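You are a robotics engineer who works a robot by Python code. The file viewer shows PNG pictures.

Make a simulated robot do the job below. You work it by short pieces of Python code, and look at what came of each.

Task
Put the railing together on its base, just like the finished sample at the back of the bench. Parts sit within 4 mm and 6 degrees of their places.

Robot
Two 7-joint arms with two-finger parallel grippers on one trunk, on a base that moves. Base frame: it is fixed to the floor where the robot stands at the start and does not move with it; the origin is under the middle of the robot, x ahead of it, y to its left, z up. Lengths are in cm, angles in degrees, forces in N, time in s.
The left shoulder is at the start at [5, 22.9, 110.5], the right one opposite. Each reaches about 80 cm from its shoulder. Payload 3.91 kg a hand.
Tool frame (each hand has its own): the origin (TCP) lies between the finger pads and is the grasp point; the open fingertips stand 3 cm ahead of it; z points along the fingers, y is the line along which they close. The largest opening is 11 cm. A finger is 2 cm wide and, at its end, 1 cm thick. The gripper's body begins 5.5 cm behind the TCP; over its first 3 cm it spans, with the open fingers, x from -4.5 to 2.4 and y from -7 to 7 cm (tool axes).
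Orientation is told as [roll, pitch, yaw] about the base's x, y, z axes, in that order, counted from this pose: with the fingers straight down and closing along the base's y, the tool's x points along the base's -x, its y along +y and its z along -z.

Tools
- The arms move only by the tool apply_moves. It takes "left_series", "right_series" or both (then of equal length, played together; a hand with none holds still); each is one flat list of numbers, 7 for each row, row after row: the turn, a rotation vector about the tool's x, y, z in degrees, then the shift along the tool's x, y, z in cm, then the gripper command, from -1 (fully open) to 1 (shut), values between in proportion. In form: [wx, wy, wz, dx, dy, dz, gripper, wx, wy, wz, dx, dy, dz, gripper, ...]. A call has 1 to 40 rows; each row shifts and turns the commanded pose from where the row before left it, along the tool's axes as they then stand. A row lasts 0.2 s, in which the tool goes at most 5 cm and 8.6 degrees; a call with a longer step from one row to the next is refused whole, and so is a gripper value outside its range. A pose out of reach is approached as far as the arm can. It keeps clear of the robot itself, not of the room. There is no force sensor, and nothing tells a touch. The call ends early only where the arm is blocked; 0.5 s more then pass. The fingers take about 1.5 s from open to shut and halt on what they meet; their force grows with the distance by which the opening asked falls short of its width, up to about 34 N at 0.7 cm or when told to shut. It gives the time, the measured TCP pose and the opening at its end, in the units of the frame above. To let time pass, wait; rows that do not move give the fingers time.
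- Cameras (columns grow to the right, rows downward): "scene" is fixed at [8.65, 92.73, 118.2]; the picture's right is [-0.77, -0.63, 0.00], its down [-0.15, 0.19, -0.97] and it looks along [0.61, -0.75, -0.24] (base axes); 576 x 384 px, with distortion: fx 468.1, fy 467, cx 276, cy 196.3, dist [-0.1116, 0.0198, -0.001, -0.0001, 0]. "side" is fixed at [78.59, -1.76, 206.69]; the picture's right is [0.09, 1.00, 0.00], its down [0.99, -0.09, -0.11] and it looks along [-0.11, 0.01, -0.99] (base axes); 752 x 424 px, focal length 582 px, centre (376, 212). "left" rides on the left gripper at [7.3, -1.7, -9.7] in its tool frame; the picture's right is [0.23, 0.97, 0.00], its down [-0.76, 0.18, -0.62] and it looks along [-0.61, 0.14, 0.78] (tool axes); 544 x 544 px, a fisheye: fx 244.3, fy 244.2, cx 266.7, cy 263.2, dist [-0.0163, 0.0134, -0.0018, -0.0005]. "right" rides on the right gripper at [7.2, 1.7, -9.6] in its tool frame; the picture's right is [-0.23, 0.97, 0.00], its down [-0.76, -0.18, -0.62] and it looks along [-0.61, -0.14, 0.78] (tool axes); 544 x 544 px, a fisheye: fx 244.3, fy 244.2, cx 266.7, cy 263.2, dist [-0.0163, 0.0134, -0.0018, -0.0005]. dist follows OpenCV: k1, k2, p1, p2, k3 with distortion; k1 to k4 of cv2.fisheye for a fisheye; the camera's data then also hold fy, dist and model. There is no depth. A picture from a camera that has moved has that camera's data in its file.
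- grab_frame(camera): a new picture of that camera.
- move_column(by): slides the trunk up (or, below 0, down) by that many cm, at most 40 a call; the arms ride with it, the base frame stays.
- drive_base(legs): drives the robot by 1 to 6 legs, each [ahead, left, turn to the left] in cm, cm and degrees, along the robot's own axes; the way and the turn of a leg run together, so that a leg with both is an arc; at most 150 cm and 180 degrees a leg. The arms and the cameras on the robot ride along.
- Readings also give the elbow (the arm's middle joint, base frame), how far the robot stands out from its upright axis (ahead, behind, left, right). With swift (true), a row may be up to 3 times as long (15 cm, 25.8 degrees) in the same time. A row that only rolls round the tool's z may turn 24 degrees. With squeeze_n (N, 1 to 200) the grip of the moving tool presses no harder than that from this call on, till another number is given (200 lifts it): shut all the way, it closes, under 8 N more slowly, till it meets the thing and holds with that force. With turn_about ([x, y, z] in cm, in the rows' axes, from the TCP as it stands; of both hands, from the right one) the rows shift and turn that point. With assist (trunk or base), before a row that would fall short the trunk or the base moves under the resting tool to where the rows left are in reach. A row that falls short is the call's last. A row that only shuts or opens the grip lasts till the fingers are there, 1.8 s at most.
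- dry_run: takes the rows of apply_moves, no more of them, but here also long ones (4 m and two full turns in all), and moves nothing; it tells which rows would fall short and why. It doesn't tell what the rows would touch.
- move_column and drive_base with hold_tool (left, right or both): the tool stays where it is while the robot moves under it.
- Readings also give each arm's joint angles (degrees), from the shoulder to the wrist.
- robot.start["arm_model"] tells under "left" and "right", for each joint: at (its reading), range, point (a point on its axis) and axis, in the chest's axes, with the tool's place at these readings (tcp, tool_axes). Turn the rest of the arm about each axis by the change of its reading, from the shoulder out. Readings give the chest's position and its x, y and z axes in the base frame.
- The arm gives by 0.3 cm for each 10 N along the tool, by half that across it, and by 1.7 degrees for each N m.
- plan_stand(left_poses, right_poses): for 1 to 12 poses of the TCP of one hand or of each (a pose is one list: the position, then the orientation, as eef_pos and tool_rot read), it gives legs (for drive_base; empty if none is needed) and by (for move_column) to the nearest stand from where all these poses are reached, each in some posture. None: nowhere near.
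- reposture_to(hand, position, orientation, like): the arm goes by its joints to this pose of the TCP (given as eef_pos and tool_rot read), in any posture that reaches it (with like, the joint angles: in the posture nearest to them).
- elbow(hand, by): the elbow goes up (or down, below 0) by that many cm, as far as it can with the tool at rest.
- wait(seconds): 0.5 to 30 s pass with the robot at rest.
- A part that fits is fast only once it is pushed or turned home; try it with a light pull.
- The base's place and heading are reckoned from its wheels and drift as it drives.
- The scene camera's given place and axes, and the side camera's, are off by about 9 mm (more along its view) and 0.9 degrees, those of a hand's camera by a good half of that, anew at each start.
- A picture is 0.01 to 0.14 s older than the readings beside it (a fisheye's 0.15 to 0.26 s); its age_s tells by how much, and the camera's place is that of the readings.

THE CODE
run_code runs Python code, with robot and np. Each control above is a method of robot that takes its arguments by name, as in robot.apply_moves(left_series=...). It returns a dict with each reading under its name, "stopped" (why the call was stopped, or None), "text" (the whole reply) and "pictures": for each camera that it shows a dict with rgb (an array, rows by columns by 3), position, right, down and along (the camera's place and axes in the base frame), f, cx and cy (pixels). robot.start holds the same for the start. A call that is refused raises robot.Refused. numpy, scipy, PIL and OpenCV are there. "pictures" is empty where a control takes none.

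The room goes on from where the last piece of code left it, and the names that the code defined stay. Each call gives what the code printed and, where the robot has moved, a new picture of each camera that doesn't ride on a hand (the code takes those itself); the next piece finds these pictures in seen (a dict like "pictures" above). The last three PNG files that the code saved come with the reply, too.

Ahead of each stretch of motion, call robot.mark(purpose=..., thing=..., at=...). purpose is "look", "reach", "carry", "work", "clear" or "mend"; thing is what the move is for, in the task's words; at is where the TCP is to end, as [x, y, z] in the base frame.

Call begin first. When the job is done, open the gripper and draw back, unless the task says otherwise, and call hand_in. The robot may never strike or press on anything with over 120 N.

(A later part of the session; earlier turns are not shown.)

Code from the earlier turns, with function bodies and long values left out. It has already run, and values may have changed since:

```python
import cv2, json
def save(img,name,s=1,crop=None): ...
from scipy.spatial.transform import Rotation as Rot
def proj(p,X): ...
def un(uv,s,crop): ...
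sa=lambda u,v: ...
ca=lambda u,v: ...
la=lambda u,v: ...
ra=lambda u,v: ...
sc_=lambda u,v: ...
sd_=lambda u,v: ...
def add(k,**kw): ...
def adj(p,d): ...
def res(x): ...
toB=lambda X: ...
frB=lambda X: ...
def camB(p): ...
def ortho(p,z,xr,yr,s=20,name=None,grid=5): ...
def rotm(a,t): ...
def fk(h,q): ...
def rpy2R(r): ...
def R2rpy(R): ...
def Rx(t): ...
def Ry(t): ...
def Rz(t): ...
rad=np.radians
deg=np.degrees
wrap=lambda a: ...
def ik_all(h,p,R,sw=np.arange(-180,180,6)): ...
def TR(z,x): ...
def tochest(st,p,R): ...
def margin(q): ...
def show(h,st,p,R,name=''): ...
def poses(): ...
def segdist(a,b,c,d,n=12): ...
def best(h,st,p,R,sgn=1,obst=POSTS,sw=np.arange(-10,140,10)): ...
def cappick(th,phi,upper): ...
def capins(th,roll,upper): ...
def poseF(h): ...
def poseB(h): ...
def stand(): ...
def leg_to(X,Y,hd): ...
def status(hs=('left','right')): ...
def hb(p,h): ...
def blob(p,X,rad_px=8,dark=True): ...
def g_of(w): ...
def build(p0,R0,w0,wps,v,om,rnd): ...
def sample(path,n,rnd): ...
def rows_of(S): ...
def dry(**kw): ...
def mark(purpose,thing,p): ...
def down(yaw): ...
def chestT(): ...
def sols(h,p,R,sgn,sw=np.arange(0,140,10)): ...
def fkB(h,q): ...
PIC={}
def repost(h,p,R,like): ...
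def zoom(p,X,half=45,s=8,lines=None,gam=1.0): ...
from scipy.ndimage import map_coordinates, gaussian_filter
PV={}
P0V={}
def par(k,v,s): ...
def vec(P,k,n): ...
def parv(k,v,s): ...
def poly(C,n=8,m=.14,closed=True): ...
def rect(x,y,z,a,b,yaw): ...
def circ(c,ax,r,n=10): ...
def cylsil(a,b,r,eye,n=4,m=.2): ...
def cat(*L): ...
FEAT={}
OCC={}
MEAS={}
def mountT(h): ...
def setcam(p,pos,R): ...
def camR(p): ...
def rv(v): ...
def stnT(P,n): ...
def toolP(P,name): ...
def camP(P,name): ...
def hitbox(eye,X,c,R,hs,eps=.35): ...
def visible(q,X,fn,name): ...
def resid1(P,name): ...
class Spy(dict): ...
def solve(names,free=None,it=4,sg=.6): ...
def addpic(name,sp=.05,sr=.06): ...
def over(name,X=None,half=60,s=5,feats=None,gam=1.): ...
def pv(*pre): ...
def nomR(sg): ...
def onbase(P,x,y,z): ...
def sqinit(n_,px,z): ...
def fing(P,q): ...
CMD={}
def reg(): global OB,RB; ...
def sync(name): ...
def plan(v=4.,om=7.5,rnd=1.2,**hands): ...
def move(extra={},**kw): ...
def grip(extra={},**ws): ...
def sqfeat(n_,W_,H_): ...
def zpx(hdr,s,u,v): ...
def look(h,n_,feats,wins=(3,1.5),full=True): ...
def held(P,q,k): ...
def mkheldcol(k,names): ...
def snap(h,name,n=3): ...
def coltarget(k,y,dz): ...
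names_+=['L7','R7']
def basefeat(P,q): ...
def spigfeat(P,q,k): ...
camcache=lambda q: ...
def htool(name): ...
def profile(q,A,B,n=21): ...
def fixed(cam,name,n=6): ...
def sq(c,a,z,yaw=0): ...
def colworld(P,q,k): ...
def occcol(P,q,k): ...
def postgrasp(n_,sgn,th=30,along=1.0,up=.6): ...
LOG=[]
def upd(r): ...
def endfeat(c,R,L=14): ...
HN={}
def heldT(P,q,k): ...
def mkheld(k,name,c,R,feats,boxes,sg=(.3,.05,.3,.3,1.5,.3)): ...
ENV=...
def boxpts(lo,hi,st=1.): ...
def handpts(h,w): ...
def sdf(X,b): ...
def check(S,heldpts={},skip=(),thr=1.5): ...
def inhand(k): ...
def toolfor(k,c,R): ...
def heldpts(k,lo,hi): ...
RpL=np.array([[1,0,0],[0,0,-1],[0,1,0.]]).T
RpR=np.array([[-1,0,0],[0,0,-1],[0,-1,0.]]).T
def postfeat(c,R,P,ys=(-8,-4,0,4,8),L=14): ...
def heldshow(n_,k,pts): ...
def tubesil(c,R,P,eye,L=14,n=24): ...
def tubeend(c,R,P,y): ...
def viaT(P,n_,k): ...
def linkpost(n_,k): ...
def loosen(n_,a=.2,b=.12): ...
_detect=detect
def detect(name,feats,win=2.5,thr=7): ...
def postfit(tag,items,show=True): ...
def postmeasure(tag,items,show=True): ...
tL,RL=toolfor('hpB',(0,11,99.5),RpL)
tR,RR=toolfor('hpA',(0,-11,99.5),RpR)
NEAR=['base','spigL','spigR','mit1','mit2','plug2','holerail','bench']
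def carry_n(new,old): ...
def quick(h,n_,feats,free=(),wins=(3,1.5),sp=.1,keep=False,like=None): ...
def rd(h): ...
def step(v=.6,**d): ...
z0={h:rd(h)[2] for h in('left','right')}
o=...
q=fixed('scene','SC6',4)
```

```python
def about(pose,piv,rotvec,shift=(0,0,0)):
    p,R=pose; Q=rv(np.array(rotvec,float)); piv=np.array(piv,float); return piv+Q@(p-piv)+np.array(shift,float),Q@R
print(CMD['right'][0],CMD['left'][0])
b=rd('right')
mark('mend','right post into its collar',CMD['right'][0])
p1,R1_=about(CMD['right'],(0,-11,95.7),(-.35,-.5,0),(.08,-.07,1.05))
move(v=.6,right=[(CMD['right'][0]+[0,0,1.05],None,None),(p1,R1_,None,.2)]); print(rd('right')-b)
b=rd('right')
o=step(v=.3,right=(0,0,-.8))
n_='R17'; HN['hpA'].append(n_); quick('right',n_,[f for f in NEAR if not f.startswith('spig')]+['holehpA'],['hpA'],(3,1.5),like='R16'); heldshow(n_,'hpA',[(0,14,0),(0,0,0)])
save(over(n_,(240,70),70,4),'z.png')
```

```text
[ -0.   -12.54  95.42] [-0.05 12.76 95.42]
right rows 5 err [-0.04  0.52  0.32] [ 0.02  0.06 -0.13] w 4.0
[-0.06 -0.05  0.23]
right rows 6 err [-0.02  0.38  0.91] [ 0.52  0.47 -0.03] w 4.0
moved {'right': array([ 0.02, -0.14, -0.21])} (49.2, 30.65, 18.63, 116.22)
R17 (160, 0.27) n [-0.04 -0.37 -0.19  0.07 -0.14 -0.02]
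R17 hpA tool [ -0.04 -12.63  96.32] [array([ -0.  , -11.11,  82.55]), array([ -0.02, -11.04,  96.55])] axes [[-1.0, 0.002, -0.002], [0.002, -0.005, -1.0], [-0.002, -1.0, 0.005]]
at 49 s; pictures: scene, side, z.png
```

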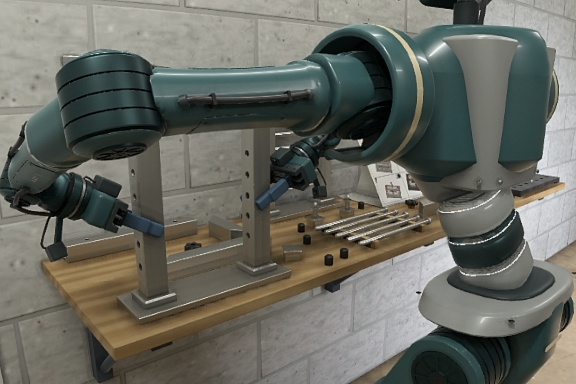

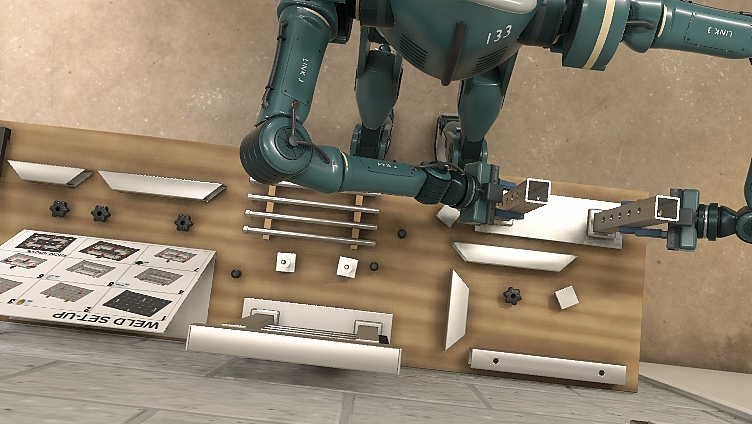

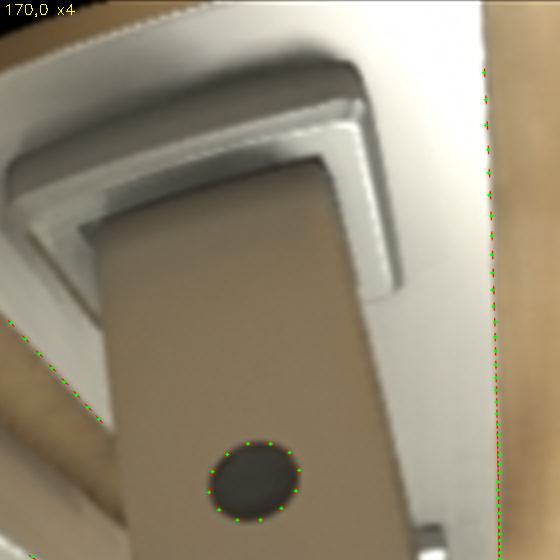

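```python
def orthoz(q,z,xr,yr,s,marks=()):
    im=ortho(q,z,xr,yr,s,None,0)
    for L,col in marks:
        pts=np.c_[(yr[1]-L[:,1])*s,(xr[1]-L[:,0])*s]; cv2.polylines(im,[np.round(pts*16).astype(np.int32)],False,col,1,cv2.LINE_AA,4)
    return im
ims=[]
for n_,y,k in (('R17',-11,'hpA'),('L15',11,'hpB')):
    q=camP(PV,n_); c,R=heldT(PV,q,k); f=c+R@[0,(c[2]-82.57),0]
    ims.append(orthoz(q,82.57,(-4,4),(y-4,y+4),100,[(sq((0,y),2.1,0),(255,0,0)),(sq(f,2.0,0),(0,255,0)),(sq((0,y),2.7,0),(255,0,0))]))
save(np.hstack(ims),'z.png')
```

```text
at 49 s; pictures: z.png
```

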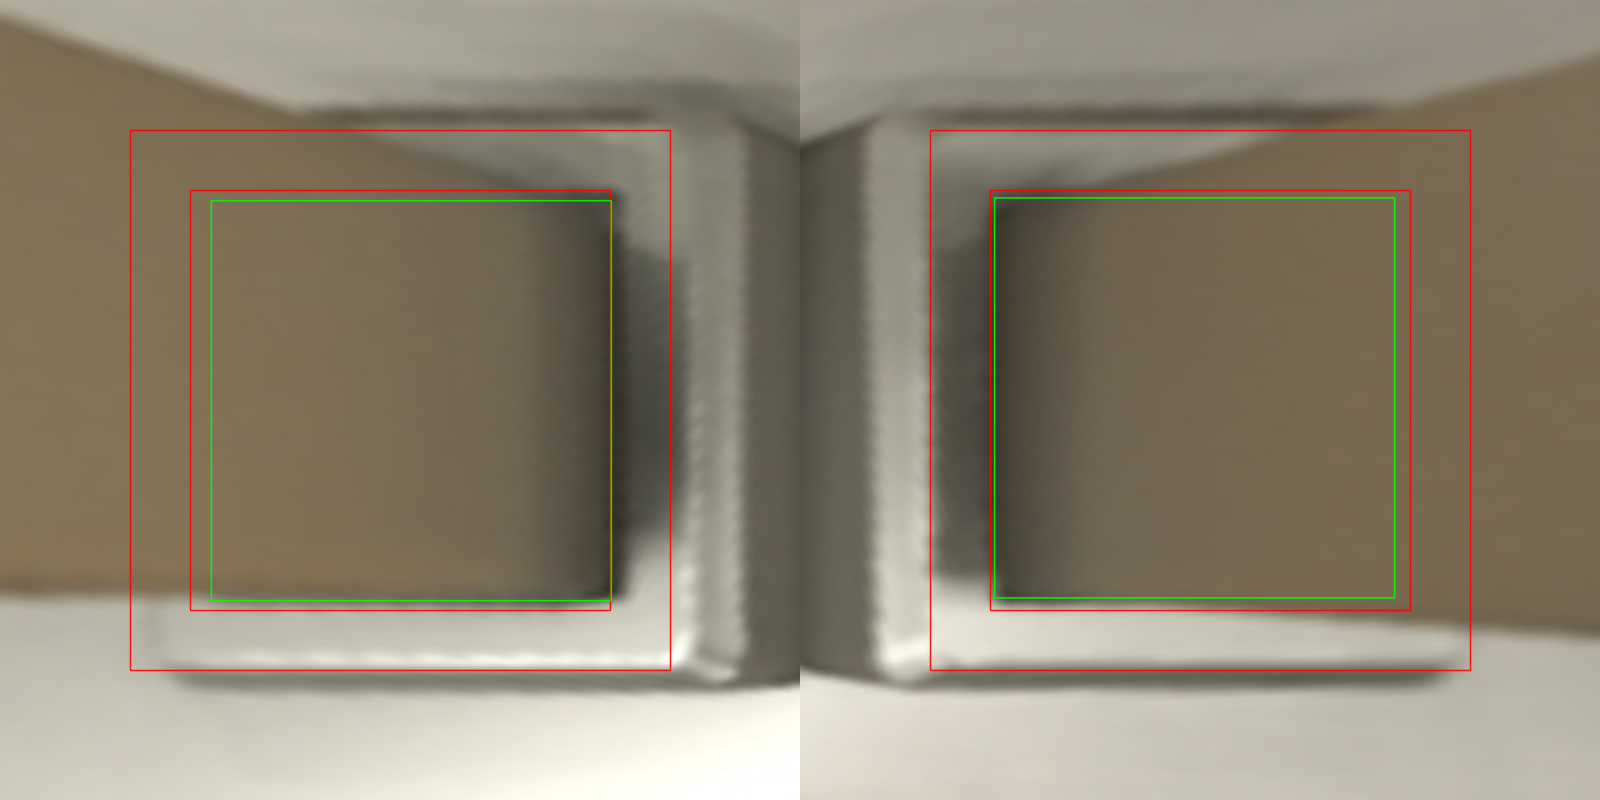

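```python
b=rd('right')
p0=CMD['right'][0]+[0,0,.75]
p1,R1_=about((p0,CMD['right'][1]),(0,-11,96.6),(-1.0,-.7,0),(.03,-.06,0))
move(v=.5,om=.6,rnd=.3,right=[(p0,None,None),(p1,R1_,None,.2)]); print(rd('right')-b)
o=step(v=.3,right=(0,0,-.7))
n_='R18'; HN['hpA'].append(n_); quick('right',n_,[f for f in NEAR if not f.startswith('spig')]+['holehpA'],['hpA'],(3,1.5),like='R17'); c,R=heldshow(n_,'hpA',[(0,14,0),(0,0,0)])
q=camP(PV,n_); f=c+R@[0,(c[2]-82.57),0]
save(orthoz(q,82.57,(-4,4),(-15,-7),100,[(sq((0,-11),2.1,0),(255,0,0)),(sq(f,2.0,0),(0,255,0))]),'z.png')
```

```text
right rows 7 err [-0.11  0.58  0.2 ] [ 0.92  0.91 -0.27] w 4.0
[-0.06  0.14  0.07]
right rows 5 err [-0.12  0.48  0.69] [1.32 0.92 0.03] w 4.0
moved {'right': array([-0.01, -0.1 , -0.21])} (52.0, 30.7, 18.55, 116.19)
R18 (162, 0.22) n [-0.17 -0.48 -0.27 -0.02 -0.09 -0.02]
R18 hpA tool [ -0.1  -12.59  96.34] [array([  0.01, -11.11,  82.56]), array([ -0.08, -10.97,  96.56])] axes [[-1.0, 0.002, -0.007], [0.007, -0.01, -1.0], [-0.002, -1.0, 0.01]]
at 52 s; pictures: scene, side, z.png
```

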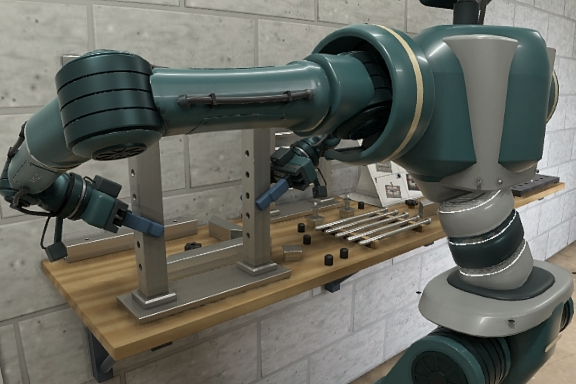

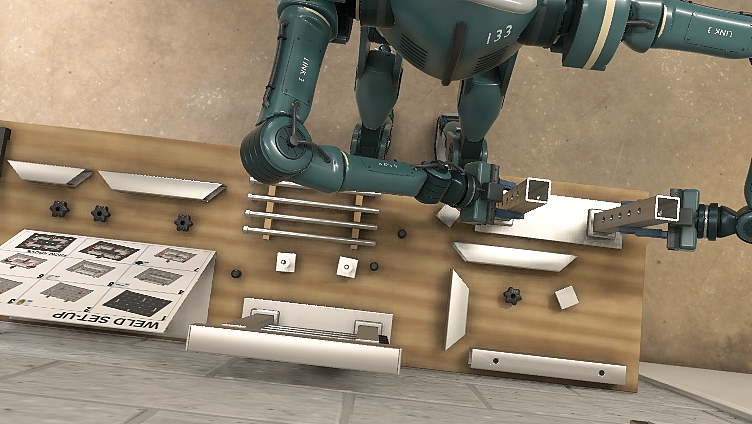

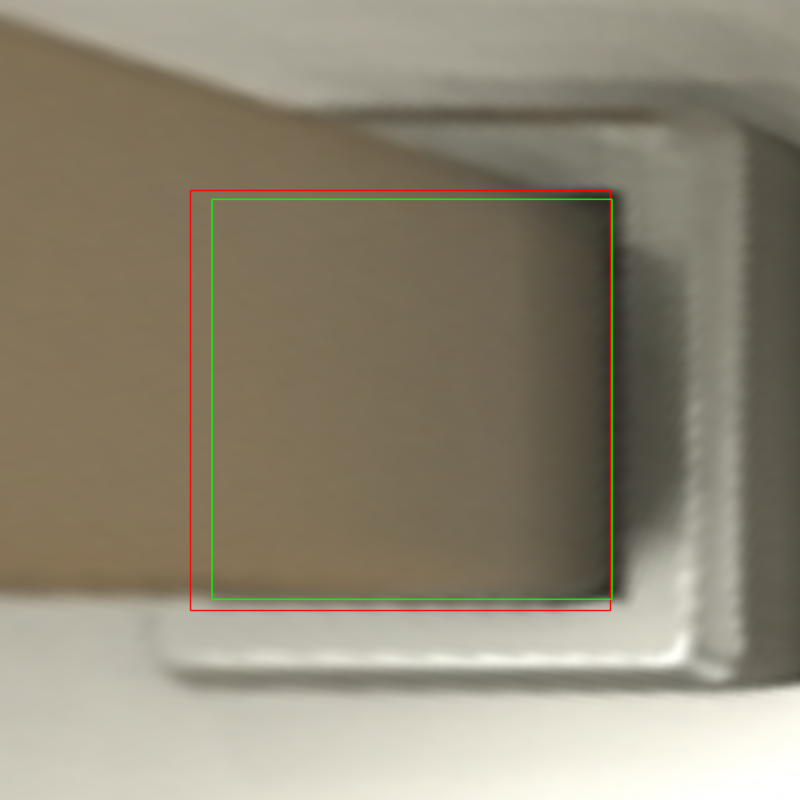

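```python
sync('L15')
mark('work','left post pressed home',CMD['left'][0]-[0,0,.5])
pr,Rr=about(CMD['right'],(0,-11,96.6),(1.0,.7,0),(0,.03,.55))
b=rd('left'); print(b)
move(v=.35,left=[(CMD['left'][0]+[0,0,-1.1],None,None)],right=[(pr,Rr,None)]); print(rd('left')-b,LOG[-1])
NS=[f for f in NEAR if not f.startswith('spig')]
def postlook(h,n_,k,like):
    HN[k].append(n_); quick(h,n_,NS+['hole'+k],[k],(3,1.5),like=like); return heldshow(n_,k,[(0,14,0),(0,0,0)])
postlook('left','L16','hpB','L15');
```

```text
[ 0.12 12.63 95.47]
left rows 6 err [ 0.05 -0.09  0.8 ] [-0.24  0.02 -0.05] w 4.0
right rows 6 err [-0.1   0.41  0.16] [ 0.42  0.22 -0.07] w 4.0
[-0.1   0.05 -0.37] (53.4, 30.66, 18.5, 116.19)
L16 (178, 0.2) n [-0.08  0.18 -0.09 -0.09  0.02  0.15]
L16 hpB tool [-0.01 12.86 94.89] [array([ 0.01, 11.1 , 81.19]), array([ 0.02, 11.09, 95.19])] axes [[1.0, 0.006, -0.001], [-0.001, 0.001, -1.0], [-0.006, 1.0, 0.001]]
at 53 s; pictures: scene, side
```

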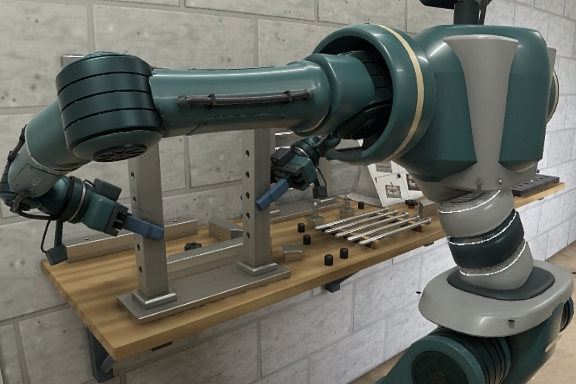

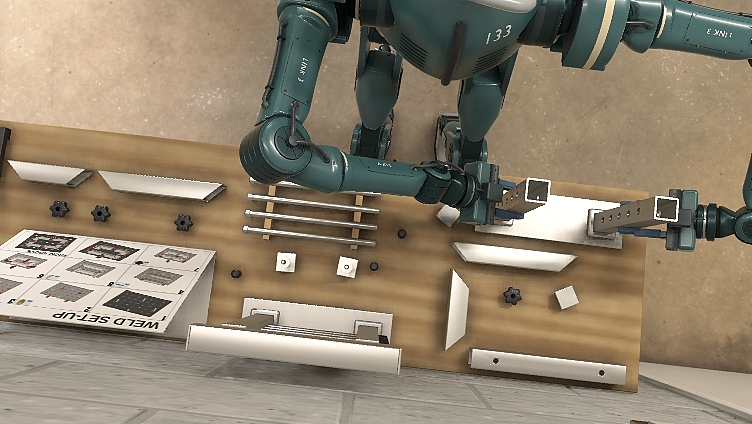

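```python
mark('work','left post, light pull',CMD['left'][0]+[0,0,1.])
o=step(v=.4,left=(0,0,1.0))
postlook('left','L17','hpB','L16'); print(CMD['left'][0])
```

```text
left rows 5 err [ 0.16 -0.01  0.04] [-0.04  0.17 -0.31] w 4.0
moved {'left': array([0.11, 0.07, 0.24])} (54.7, 30.68, 18.39, 116.07)
L17 (189, 0.22) n [-0.05  0.25 -0.16 -0.12  0.03  0.22]
L17 hpB tool [ 0.01 12.9  95.11] [array([ 0.01, 11.16, 81.4 ]), array([ 0.04, 11.12, 95.4 ])] axes [[1.0, 0.005, -0.002], [-0.002, 0.003, -1.0], [-0.005, 1.0, 0.003]]
[-0.03 12.77 95.3 ]
at 55 s; pictures: scene, side
```

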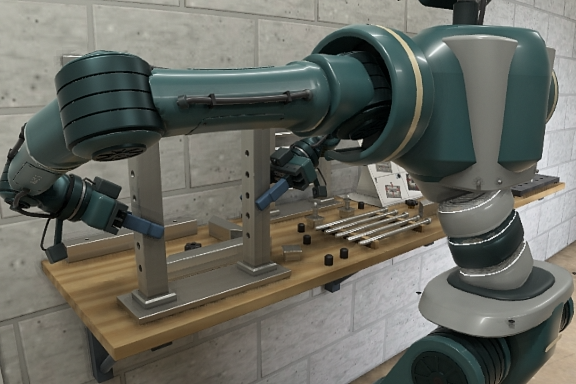

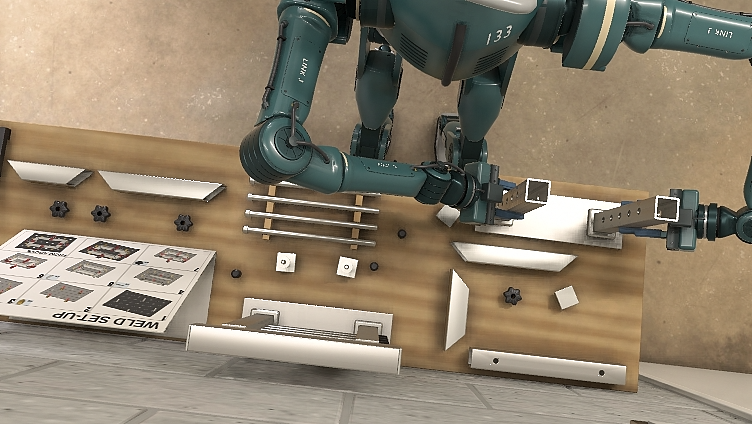

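```python
mark('work','left post pressed home',CMD['left'][0]-[0,0,.4])
o=step(v=.5,left=(0,.08,-1.6))
postlook('left','L18','hpB','L17')
mark('work','left post, light pull',CMD['left'][0]+[0,0,1.6])
o=step(v=.6,left=(0,0,1.6))
postlook('left','L19','hpB','L17'); print(CMD['left'][0],vec(PV,'hpB',6))
for n_ in ('L16','L17','L18','L19'):
    q=camP(PV,n_); sv=dict(PV); M=MEAS[n_]; 
    for sel in (['base'],['mit1','mit2','plug2','bench','holerail']):
        MEAS[n_]={k:v for k,v in M.items() if k in sel}; solve([n_],[n_+'n'],2); print(n_,sel[0],toolP(PV,n_)[0],end=' '); PV.update(sv)
    MEAS[n_]=M; print()
```

```text
left rows 6 err [ 0.14 -0.16  1.28] [-0.34  0.07 -0.24] w 4.0
moved {'left': array([-0.02, -0.06, -0.36])} (56.0, 30.53, 18.43, 116.11)
L18 (184, 0.26) n [-0.08  0.26 -0.27 -0.07  0.03  0.27]
L18 hpB tool [-0.02 12.91 94.88] [array([ 0.02, 11.13, 81.18]), array([ 0.  , 11.13, 95.18])] axes [[1.0, 0.007, 0.001], [0.001, 0.0, -1.0], [-0.007, 1.0, 0.0]]
left rows 6 err [ 0.16 -0.22  0.09] [-0.04  0.17 -0.21] w 4.0
moved {'left': array([ 0.02, -0.07,  0.41])} (57.5, 30.77, 18.52, 116.09)
L19 (186, 0.22) n [-0.    0.28 -0.25 -0.09  0.03  0.21]
L19 hpB tool [-0.01 12.92 95.11] [array([-0.  , 11.15, 81.41]), array([ 0.02, 11.16, 95.41])] axes [[1.0, 0.006, -0.002], [-0.002, -0.0, -1.0], [-0.006, 1.0, -0.0]]
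[-0.03 12.85 95.3 ] [ 0.12  0.03  0.04 -0.02  0.57  0.07]
L16 base [-0.01 12.86 94.9 ] L16 mit1 [ 0.   12.85 94.88] 
L17 base [ 0.01 12.83 95.11] L17 mit1 [ 0.04 12.89 95.11] 
L18 base [-0.02 12.91 94.88] L18 mit1 [-0.01 12.89 94.86] 
L19 base [-0.01 12.9  95.12] L19 mit1 [-0.01 12.91 95.1 ]
at 58 s; pictures: scene, side
```

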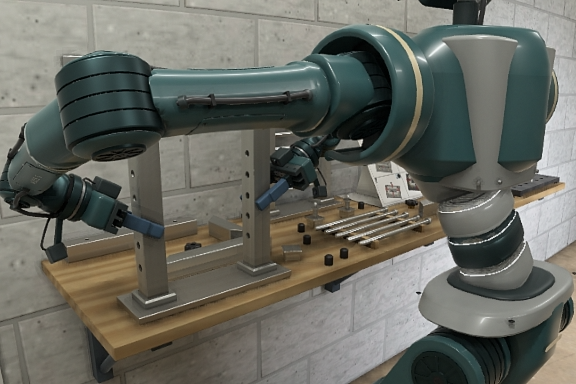

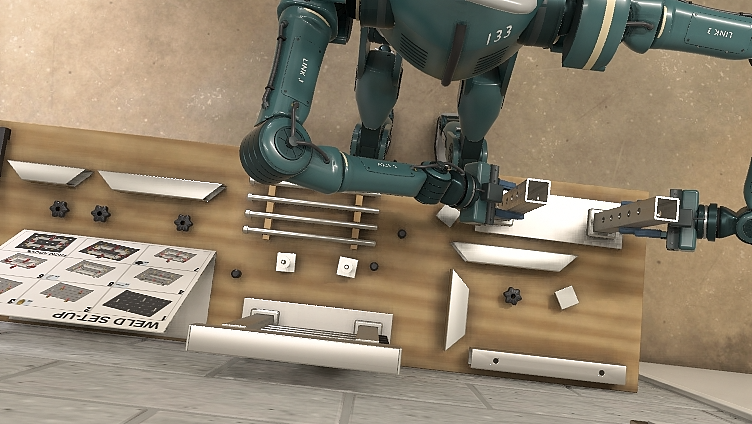

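```python
mark('carry','left post set down',CMD['left'][0]-[0,0,.4])
o=step(v=.4,left=(0,0,-.55)); status()
Rrod=TR((0,1,-1),(0,1,1))
for nm,p in (('nudge',(0,-16,84.5)),('back',(-2,-28,98)),('rod1',(-4,-64.4,83)),('rod5',(10.3,-64.4,83)),('hi',(0,-16,104.5))):
    o=sols('right',p,Rrod,1,np.arange(20,130,20)); o2=sols('right',p,Rrod,-1,np.arange(20,130,20)); print(nm); 
    for a in o: print('  ',a[:8].round().astype(int).tolist(),int(margin(a[1:8])))
    print('   other branch',[(int(a[0]),int(margin(a[1:8]))) for a in o2])
def dry(**kw):
    S=plan(**kw); a={}
    for h,s_ in S.items():
        if len(s_)>41: s_=[s_[i] for i in np.round(np.linspace(0,len(s_)-1,41)).astype(int)]
        a[h+'_series']=[float(x) for r in rows_of(s_) for x in r]
    r=robot.dry_run(**a); print('dry',len(s_)-1,r['text'][:260]); return 'every row' in r['text']
p0,R0_=CMD['right']
for sgn in (1,-1):
    dry(right=[(p0-8*R0_[:,2],None,7),((-1,-28,99),TR((0,1,-.8),(sgn,0,0)),None),((0,-26,94),Rrod,None),((0,-16,84.5),None,None),((0,-26,94),None,None),((-4,-68,90),None,None),((-4,-64.4,83),None,None),((0,-43,89),None,None),((0,-16,89),None,None)])
```

```text
left rows 3 err [ 0.14 -0.23  0.3 ] [-0.14  0.07 -0.14] w 4.0
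moved {'left': array([-0.02, -0.  , -0.34])} (58.3, 30.73, 18.5, 116.1)
left [ 0.11 12.62 95.05] z [-0.002, -0.871, -0.491] x [0.001, 0.491, -0.871] w 4.0 q [54, 91, -76, 88, 153, -82, -111] elb [-28.  26. 116.]
right [  0.06 -12.23  96.48] z [0.001, 0.868, -0.497] x [0.003, -0.497, -0.868] w 4.0 q [106, 7, -126, 111, -40, -10, 139] elb [  1. -53. 124.]
stand [-33.83 -28.28   0.19 116.1 ] t 58.3
nudge
   [20, 20, 5, -49, 105, -135, 76, -33] 27
   [40, 33, 13, -63, 105, -127, 64, -22] 36
   [60, 48, 18, -80, 105, -121, 51, -11] 38
   [80, 65, 19, -98, 105, -118, 37, 1] 38
   [100, 80, 14, -115, 105, -120, 23, 16] 32
   [120, 94, 6, -130, 105, -146, 10, 56] 17
   other branch [(20, 25), (40, 13), (60, 2), (100, 8), (120, 17)]
back
   [20, 23, 11, -28, 132, -119, 103, -23] 11
   [40, 33, 26, -40, 132, -111, 86, -15] 12
   [60, 49, 38, -58, 132, -104, 69, -10] 12
   [80, 72, 44, -81, 132, -99, 51, -5] 12
   [100, 96, 43, -107, 132, -93, 32, -2] 12
   [120, 117, 34, -129, 132, -85, 14, -3] 12
   [120, -63, 146, 51, 132, -85, 14, -3] 1
   other branch [(20, 11), (40, 7), (60, 1)]
rod1
   [40, -12, 33, 28, 102, -98, 111, -91] 4
   [60, -20, 47, 20, 102, -85, 95, -91] 19
   [80, -27, 62, 13, 102, -73, 80, -94] 35
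   [100, -35, 77, 8, 102, -58, 65, -101] 30
   [120, -24, 92, -16, 102, -40, 53, -113] 41
   other branch [(40, 4), (60, 19), (80, 35), (100, 30), (120, 23)]
rod5
   [20, 21, 28, 16, 74, -115, 115, -97] 0
   [40, 19, 40, 1, 74, -98, 103, -93] 11
   [60, 21, 51, -16, 74, -82, 91, -93] 24
   [80, 32, 62, -41, 74, -66, 79, -96] 35
   [100, 56, 68, -79, 74, -48, 69, -103] 45
   [120, 85, 65, -122, 74, -28, 62, -114] 24
   other branch [(20, 0), (40, 11), (60, 24), (80, 35), (100, 31), (120, 11)]
hi
   [20, 41, -7, -40, 116, -127, 103, -12] 12
   [40, 52, 5, -51, 116, -116, 88, -3] 26
   [60, 66, 14, -64, 116, -106, 72, 3] 28
   [80, 83, 19, -80, 116, -98, 55, 7] 28
   [100, 101, 19, -97, 116, -88, 38, 9] 28
   [120, 117, 15, -113, 116, -73, 21, 3] 28
   other branch [(20, 3), (100, 0)]
dry 40 every row is in reach
dry 40 every row is in reach
at 58 s; pictures: scene, side
```

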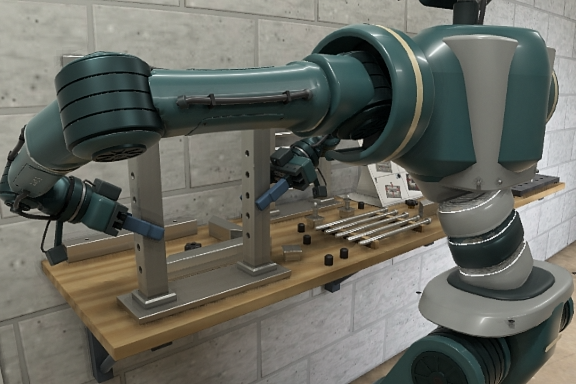

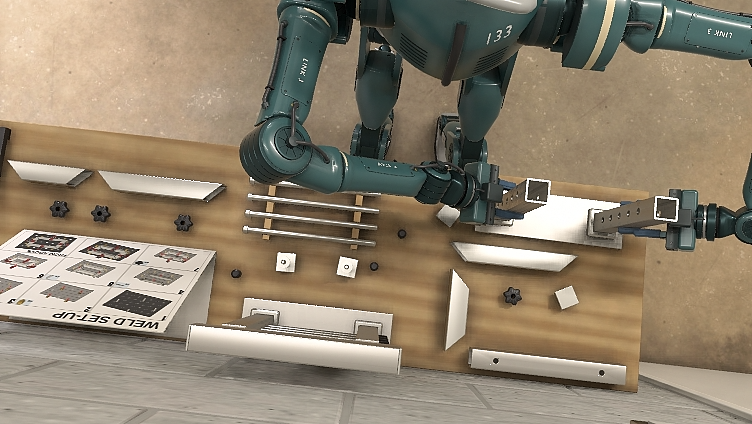

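```python
for k in ('spL','spR'): ENV.pop(k)
ENV['poL']=((-2,9,79),(2,13.1,109.2)); ENV['poR']=((-2,-13.1,79),(2,-9,110.6)); WHELD={}
for k in ('base','coL','coR'): lo,hi=ENV[k]; ENV[k]=(lo,(hi[0],hi[1],hi[2]+.13))
sync('R18'); CMD['right']=(toolP(PV,'R18')[0]+[.05,0,0],poseB('right')[1]); CMD['left']=(toolP(PV,'L18')[0]-[0,0,.15],CMD['left'][1])
def tilt(a): return TR((0,np.sin(rad(a)),-np.cos(rad(a))),(0,1,1))
R50=tilt(50); pn=np.array([-.05,-14.7,84.45])
p0,R0_=CMD['right']; pl0,Rl0=CMD['left']
mark('clear','posts',p0-8*R0_[:,2])
grip(left=6.6,right=6.6)
kw=dict(v=3,om=8,right=[(p0-7*R0_[:,2],None,7.6),((-.5,-22,97.5),TR((0,1,-.7),(1,0,0)),None),(pn-8*R50[:,2],R50,None),(pn-3.5*R50[:,2],None,None,1.5)],left=[(pl0-8*Rl0[:,2],None,None)])
check(plan(**kw),thr=1.2)
if dry(**kw):
    mark('mend','right collar',pn)
    kwl=kw.pop('left'); S=plan(**kw); SL=plan(v=2,left=kwl); n=len(S['right']); S['left']=SL['left']+[SL['left'][-1]]*(n-len(SL['left']))
    def play(S,extra={}):
        global plan
        _p=plan; plan=lambda **k:S
        try: return move(extra)
        finally: plan=_p
    play(S); status()
    snap('right','R19'); addpic('R19',.2,.12); q=fixed('scene','SC7',4)
    save(np.hstack([over('R19',(272,190),130,3,NEAR+['cwR']),zoom(q,(0,0,95),130,3,gam=.8)]),'z.png')
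```

```text
left w 6.6 err [ 0.21 -0.14  0.07]
right w 6.6 err [0.17 0.37 0.1 ]
right near: {}
left near: {}
dry 31 every row is in reach
right rows 31 err [0.24 0.46 0.17] [-0.3  -0.45 -0.04] w 7.6
left rows 31 err [ 0.15 -0.28  0.18] [ 0.36 -0.23 -0.21] w 6.6
left [ 0.12 19.59 98.85] z [-0.0, -0.867, -0.498] x [0.006, 0.498, -0.867] w 6.6 q [56, 90, -71, 74, 151, -97, -111] elb [-27.  26. 116.]
right [  0.19 -16.92  86.87] z [0.006, 0.763, -0.647] x [-0.006, 0.647, 0.763] w 7.6 q [107, -2, -143, 109, -56, -16, -23] elb [  1. -49. 124.]
stand [-33.83 -28.28   0.19 116.07] t 66.4
at 66 s; pictures: scene, side, z.png
```

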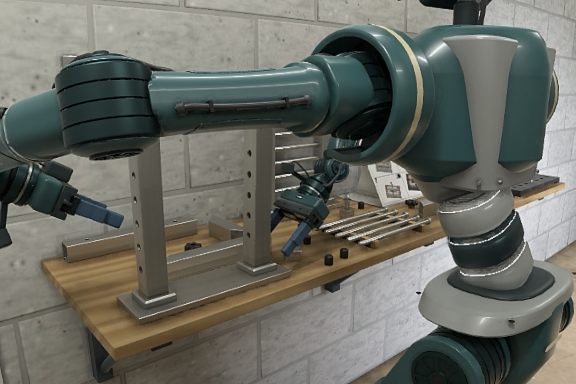

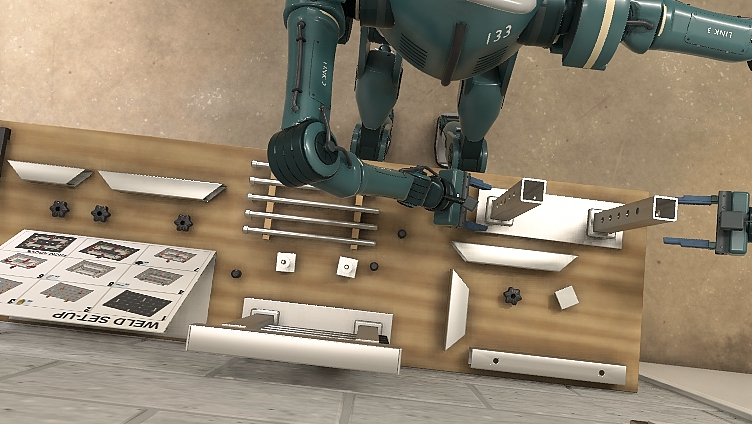

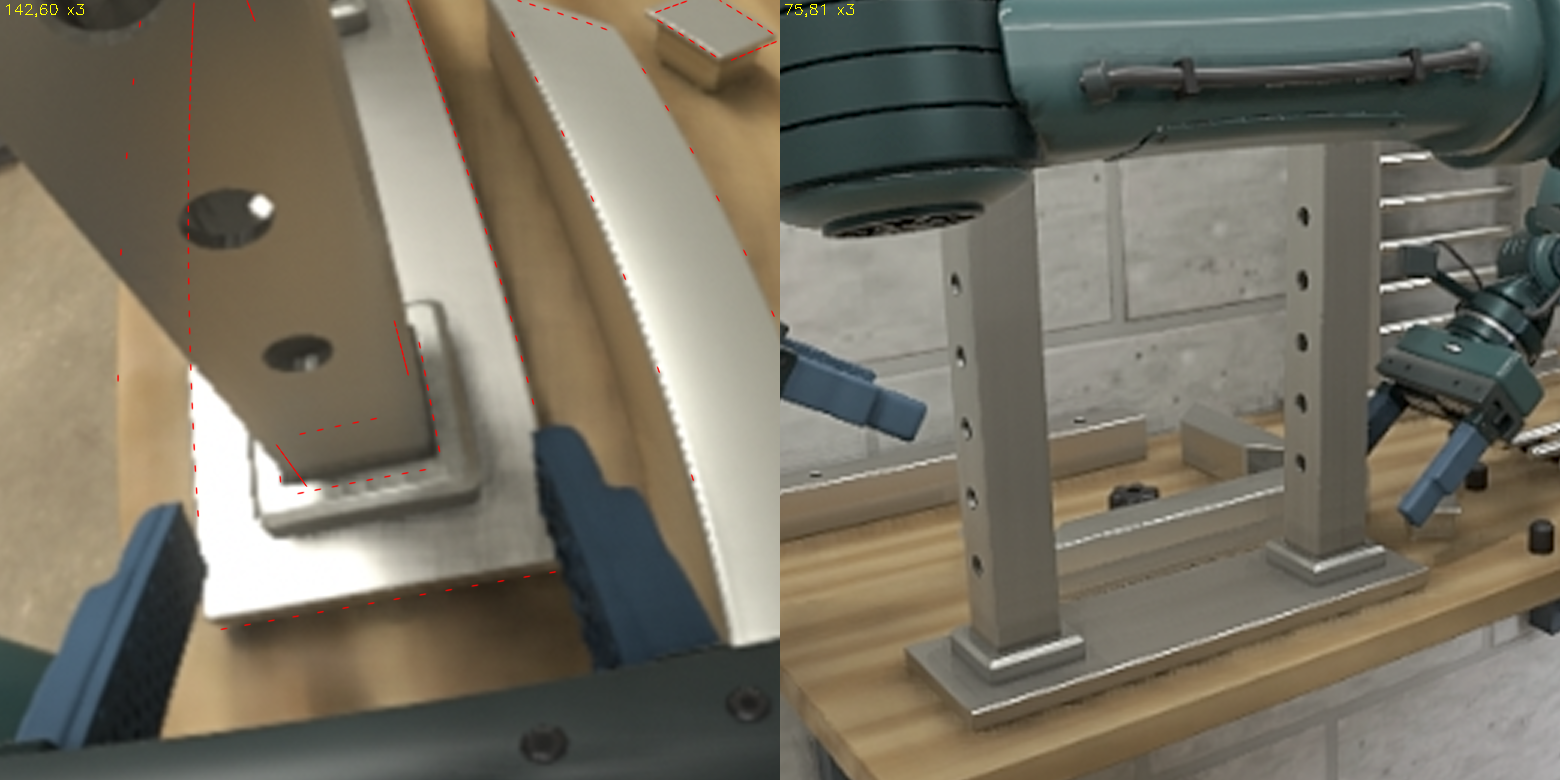

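```python
PRE=list(PIC); PRE.remove('R19'); PRE.remove('SC7')
def wpT(P,k):
    v=vec(P,k,6); R=rv(v[3:])@RpL; return v[:3]+R@[0,-14,0],R     # origin at the foot
def wholes(P,q,k):
    c,R=wpT(P,k); e=(q['position']-c)@R; z=2. if e[2]>0 else -2.
    X,T=cat(*[circ(np.array([0,y,z]),(0,0,1),P['hoN'],12) for y in (-8,-4,0,4,8)])
    d=e-X; ok=np.abs(d[:,2])/np.linalg.norm(d,axis=1)>.3
    return X@R.T+c+np.where(ok,0,1e3)[:,None],T@R.T
def mkwp(k,foot):
    parv(k,[*foot,0,0,0],[.15,.2,1,1.5,1.5,.7])
    FEAT['hole'+k]=lambda P,q:wholes(P,q,k); FEAT['sil'+k]=lambda P,q:tubesil(*wpT(P,k),P,q['position']); FEAT['top'+k]=lambda P,q:tubeend(*wpT(P,k),P,-14)
    OCC['occ'+k]=lambda P,q:[] if q.get('name') in PRE else [(*wpT(P,k),(1.85,14,1.95))]
mkwp('wpL',(0,11.05,81.18)); mkwp('wpR',(0,-11.05,81.18))
fixed('side','SD7',6); snap('left','L20'); addpic('L20',.2,.12); carry_n('L20','L19')
out=[]
for z in (81.18,82.56):
    PV['wpR2']=z; out.append(over('SC7',(0,-11,92),45,6,['holewpR'],.8))
out.append(over('SD7',(0,-11,109),45,6,['topwpR'])); save(np.hstack(out),'z.png')
```

```text
at 66 s; pictures: z.png
```

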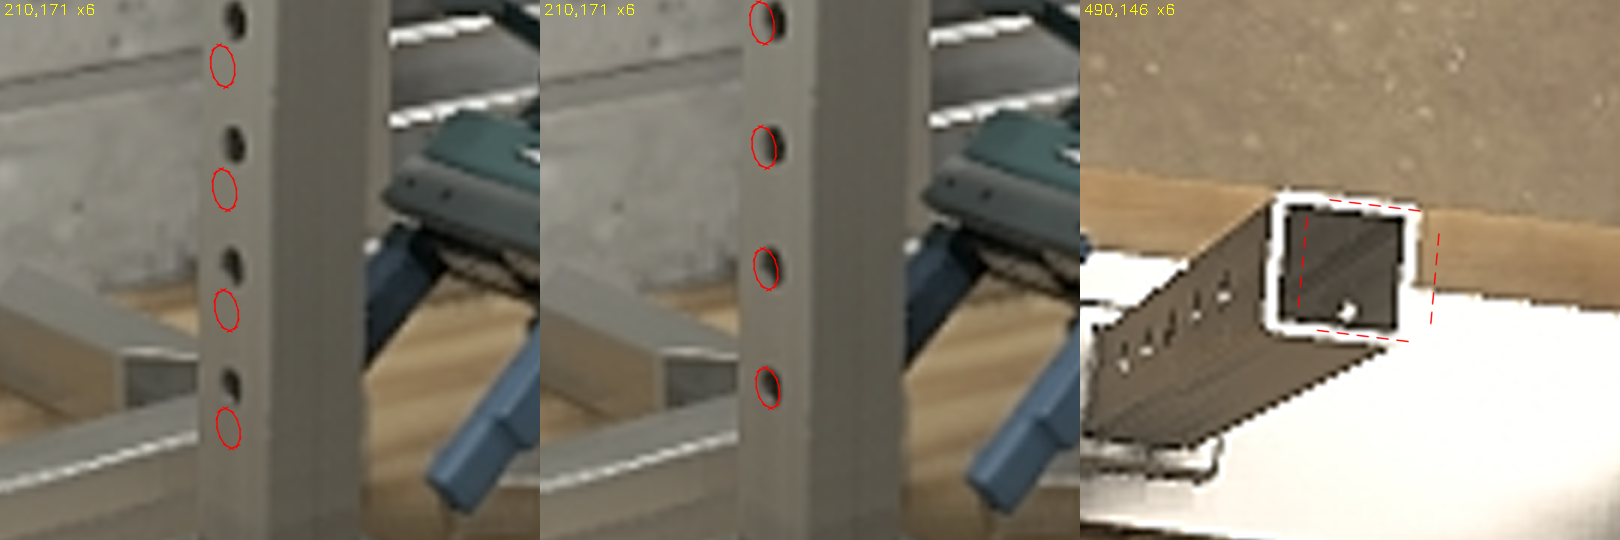

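```python
PV['wpR2']=82.5; PV['wpR3']=1.8; P0V['wpR2']=82.5; PV['wpR1']=-11.0
for i,v in enumerate((-.05,-.3,-.1)): PV['R19n%d'%i]=v
WP=['holewpL','holewpR','silwpL','silwpR']
for win in (4,2.5,1.5):
    detect('SC7',WP,min(win,2),5); detect('SD7',['topwpL','topwpR'],3); detect('R19',NS+['holewpR','silwpR'],win); detect('L20',NS+['holewpL','silwpL'],win)
    o=solve(['SC7','SD7','R19','L20'],['R19n','L20n','wpL','wpR'],2)
print(o); pv('wpL','wpR','R19n','L20n')
sync('R19'); print(CMD['right'][0])
pn=np.array([.03,-14.7,84.45])
mark('mend','right collar',pn)
move(v=1,right=[(pn,R50,7.2)])
quick('right','R20',NS+['holewpR','silwpR'],like='R19'); t,R=toolP(PV,'R20'); print(t,deg(Rot.from_matrix(R@R50.T).as_rotvec()))
save(over('R20',(272,190),130,3),'z.png')
```

```text
{'SC7': (188, 0.3), 'SD7': (40, 0.3), 'R19': (187, 0.26), 'L20': (265, 0.26)}
wpL 0=0.00(0.03) 1=11.01(0.03) 2=81.22(0.02) 3=0.12(0.09) 4=0.03(0.07) 5=-0.57(0.49)
wpR 0=0.03(0.02) 1=-10.98(0.02) 2=82.48(0.02) 3=1.76(0.09) 4=-0.06(0.08) 5=0.41(0.25)
R19n 0=0.04(0.02) 1=-0.33(0.01) 2=0.00(0.02) 3=-0.04(0.06) 4=-0.06(0.07) 5=0.06(0.04)
L20n 0=-0.15(0.02) 1=0.08(0.02) 2=-0.20(0.02) 3=0.01(0.06) 4=0.10(0.05) 5=0.18(0.04)
[  0.27 -17.23  86.9 ]
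right rows 7 err [-0.15  0.27 -0.12] [ 0.2   0.19 -0.28] w 7.23
R20 (130, 0.49) n [-0.02 -0.31  0.07  0.04 -0.11  0.45]
[ -0.06 -14.74  84.44] [0.18 0.01 0.06]
at 68 s; pictures: scene, side, z.png
```

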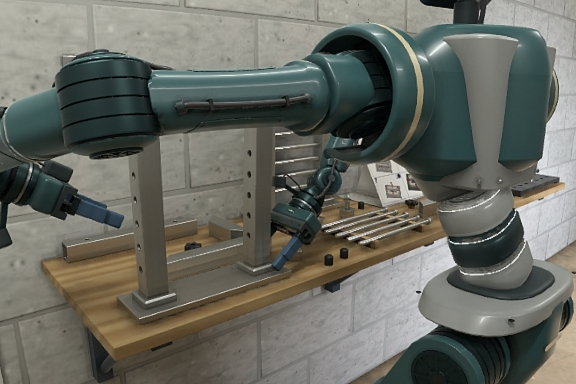

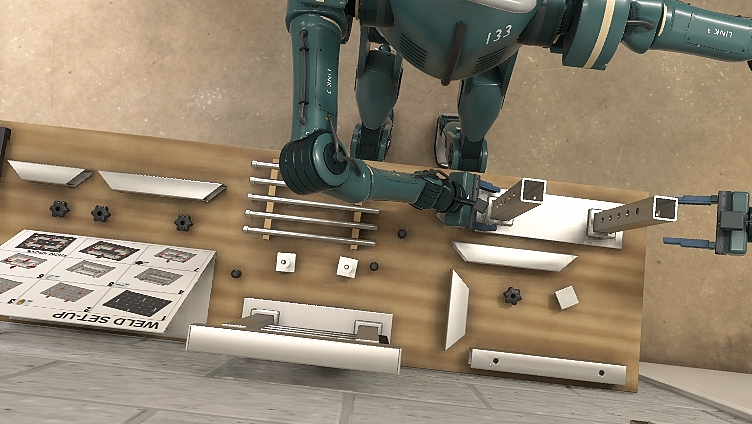

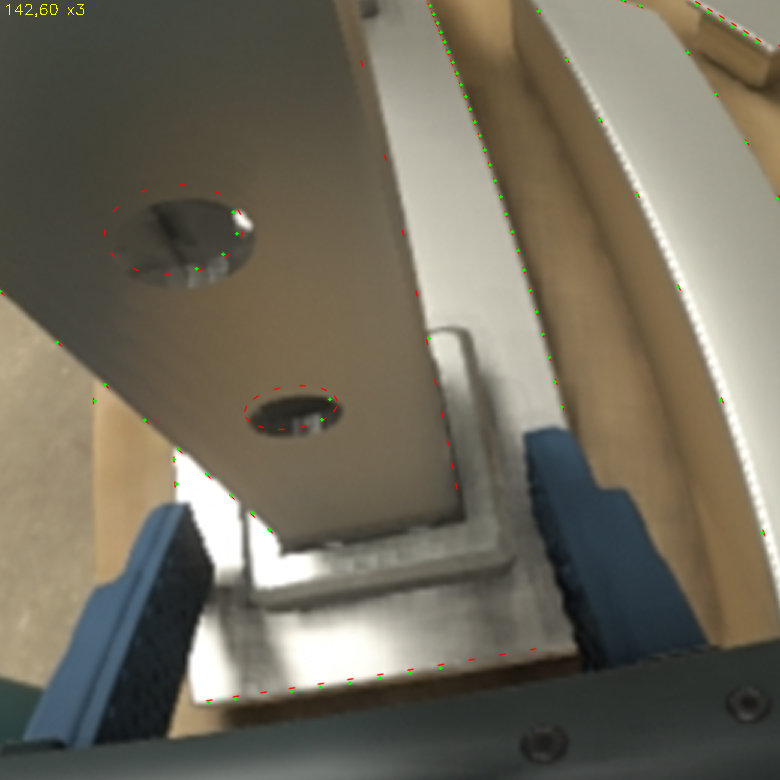

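```python
loosen('R20',.2,.1); PV['R20n1']+=.08; PV['R20n5']=0.05
for win in (5,3,1.5): detect('R20',NS+['holewpR','silwpR'],win); o=solve(['R20'],['R20n'],2)
t,R=toolP(PV,'R20'); print(o,t,vec(PV,'R20n',6)); sync('R20')
if abs(t[0]-.03)>.07: move(v=.5,right=[(np.array([.03,t[1],t[2]]),None,6.8)])
grip(right=0)
move(v=.1,right=[(CMD['right'][0]+[0,.3,0],None,None)])
q=fixed('scene','SC8',4); snap('right','R21'); addpic('R21',.2,.1); carry_n('R21','R20'); PV['wpR2']=81.2; PV['wpR3']=0
save(np.hstack([over('R21',(272,190),130,2,['holewpR','base']),over('SC8',(0,-11,92),52,5,['holewpR'],.8)]),'z.png')
```

```text
{'R20': (146, 0.42)} [ -0.11 -14.67  84.55] [-0.08 -0.24  0.18 -0.17 -0.17  0.36]
right rows 1 err [ 0.02  0.2  -0.12] [ 0.13  0.24 -0.45] w 6.85
right w 5.94 err [ 0.04  0.18 -0.14]
right rows 6 err [ 0.06 -0.11 -0.13] [-0.07  0.24  0.05] w 5.94
at 72 s; pictures: scene, side, z.png
```

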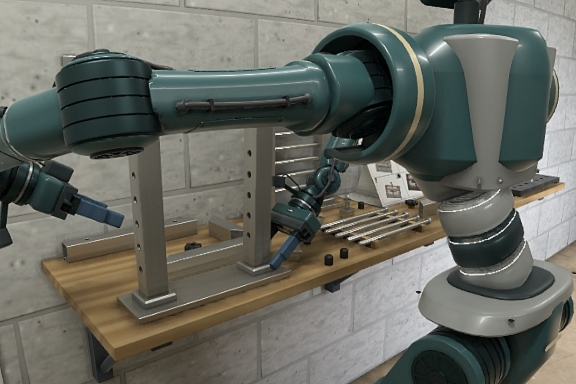

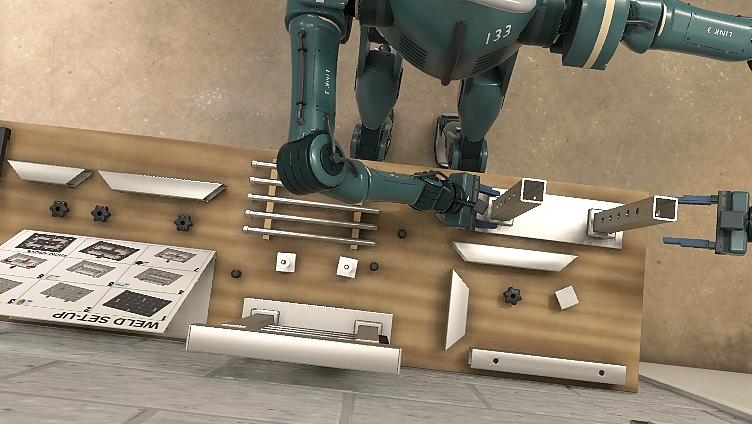

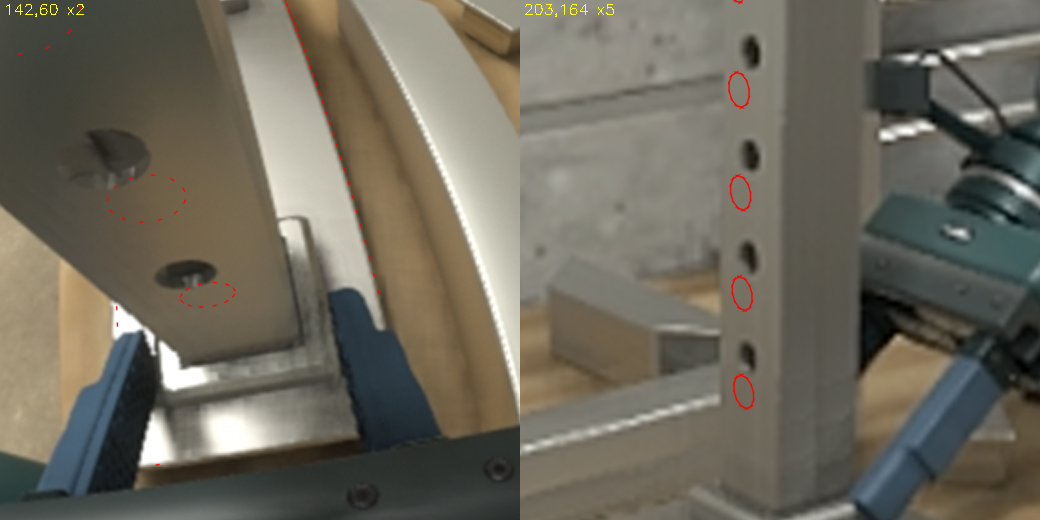

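```python
o=step(v=.1,right=(0,.35,0))
q=fixed('scene','SC9',4); snap('right','R22'); addpic('R22',.2,.1); carry_n('R22','R20')
save(np.hstack([over('R22',(272,190),130,2,['holewpR','base']),over('SC9',(0,-11,92),52,5,['holewpR'],.8)]),'z.png')
```

```text
right rows 6 err [ 0.12 -0.41 -0.11] [-0.27  0.3   0.33] w 5.94
moved {'right': array([0.06, 0.04, 0.02])} (72.9, 30.67, 18.33, 116.15)
at 73 s; pictures: scene, side, z.png
```

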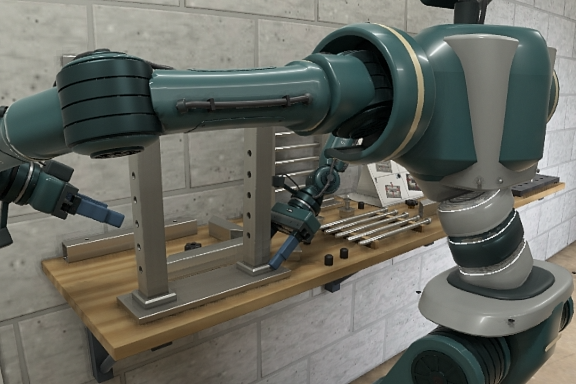

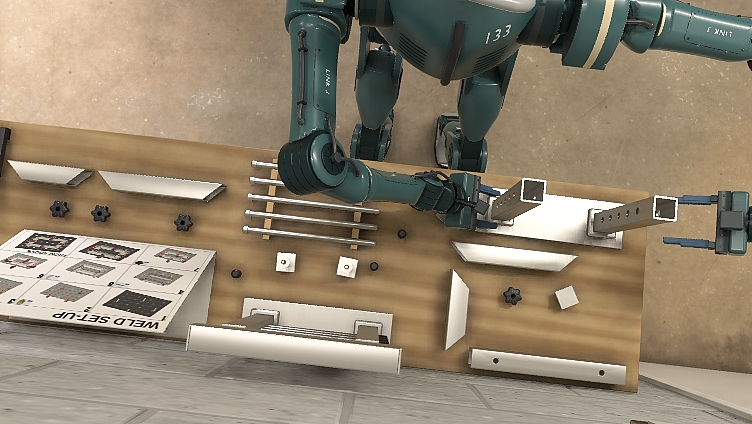

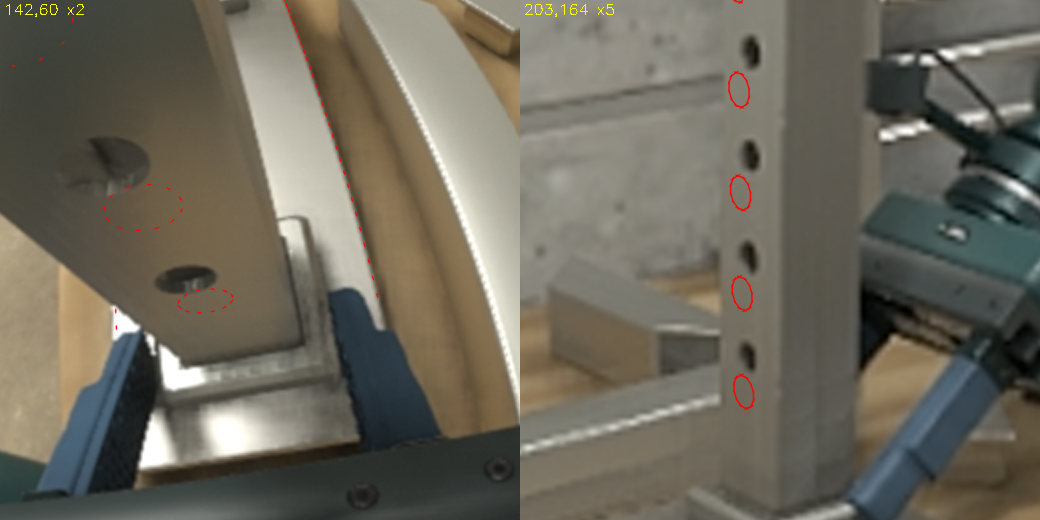

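```python
PV['wpR2']=82.48; PV['wpR3']=1.76; ims=[]
for n_ in ('R20','R21','R22'):
    if n_!='R20':
        for win in (5,3,1.5): detect(n_,NS+['holewpR','silwpR'],win); o=solve([n_],[n_+'n'],2)
    print(n_,toolP(PV,n_)[0],vec(PV,n_+'n',6))
    ims.append(orthoz(camP(PV,n_),82.57,(-3.5,3.5),(-16.5,-10.5),100,[(sq((0,-11),2.1,0),(255,0,0))]))
save(np.hstack(ims),'z.png')
```

```text
R20 [ -0.11 -14.67  84.55] [-0.08 -0.24  0.18 -0.17 -0.17  0.36]
R21 [  0.11 -14.73  84.43] [ 0.01 -0.26 -0.05 -0.03 -0.13  0.17]
R22 [  0.12 -14.64  84.45] [-0.04 -0.3  -0.05 -0.08 -0.15  0.18]
at 73 s; pictures: z.png
```

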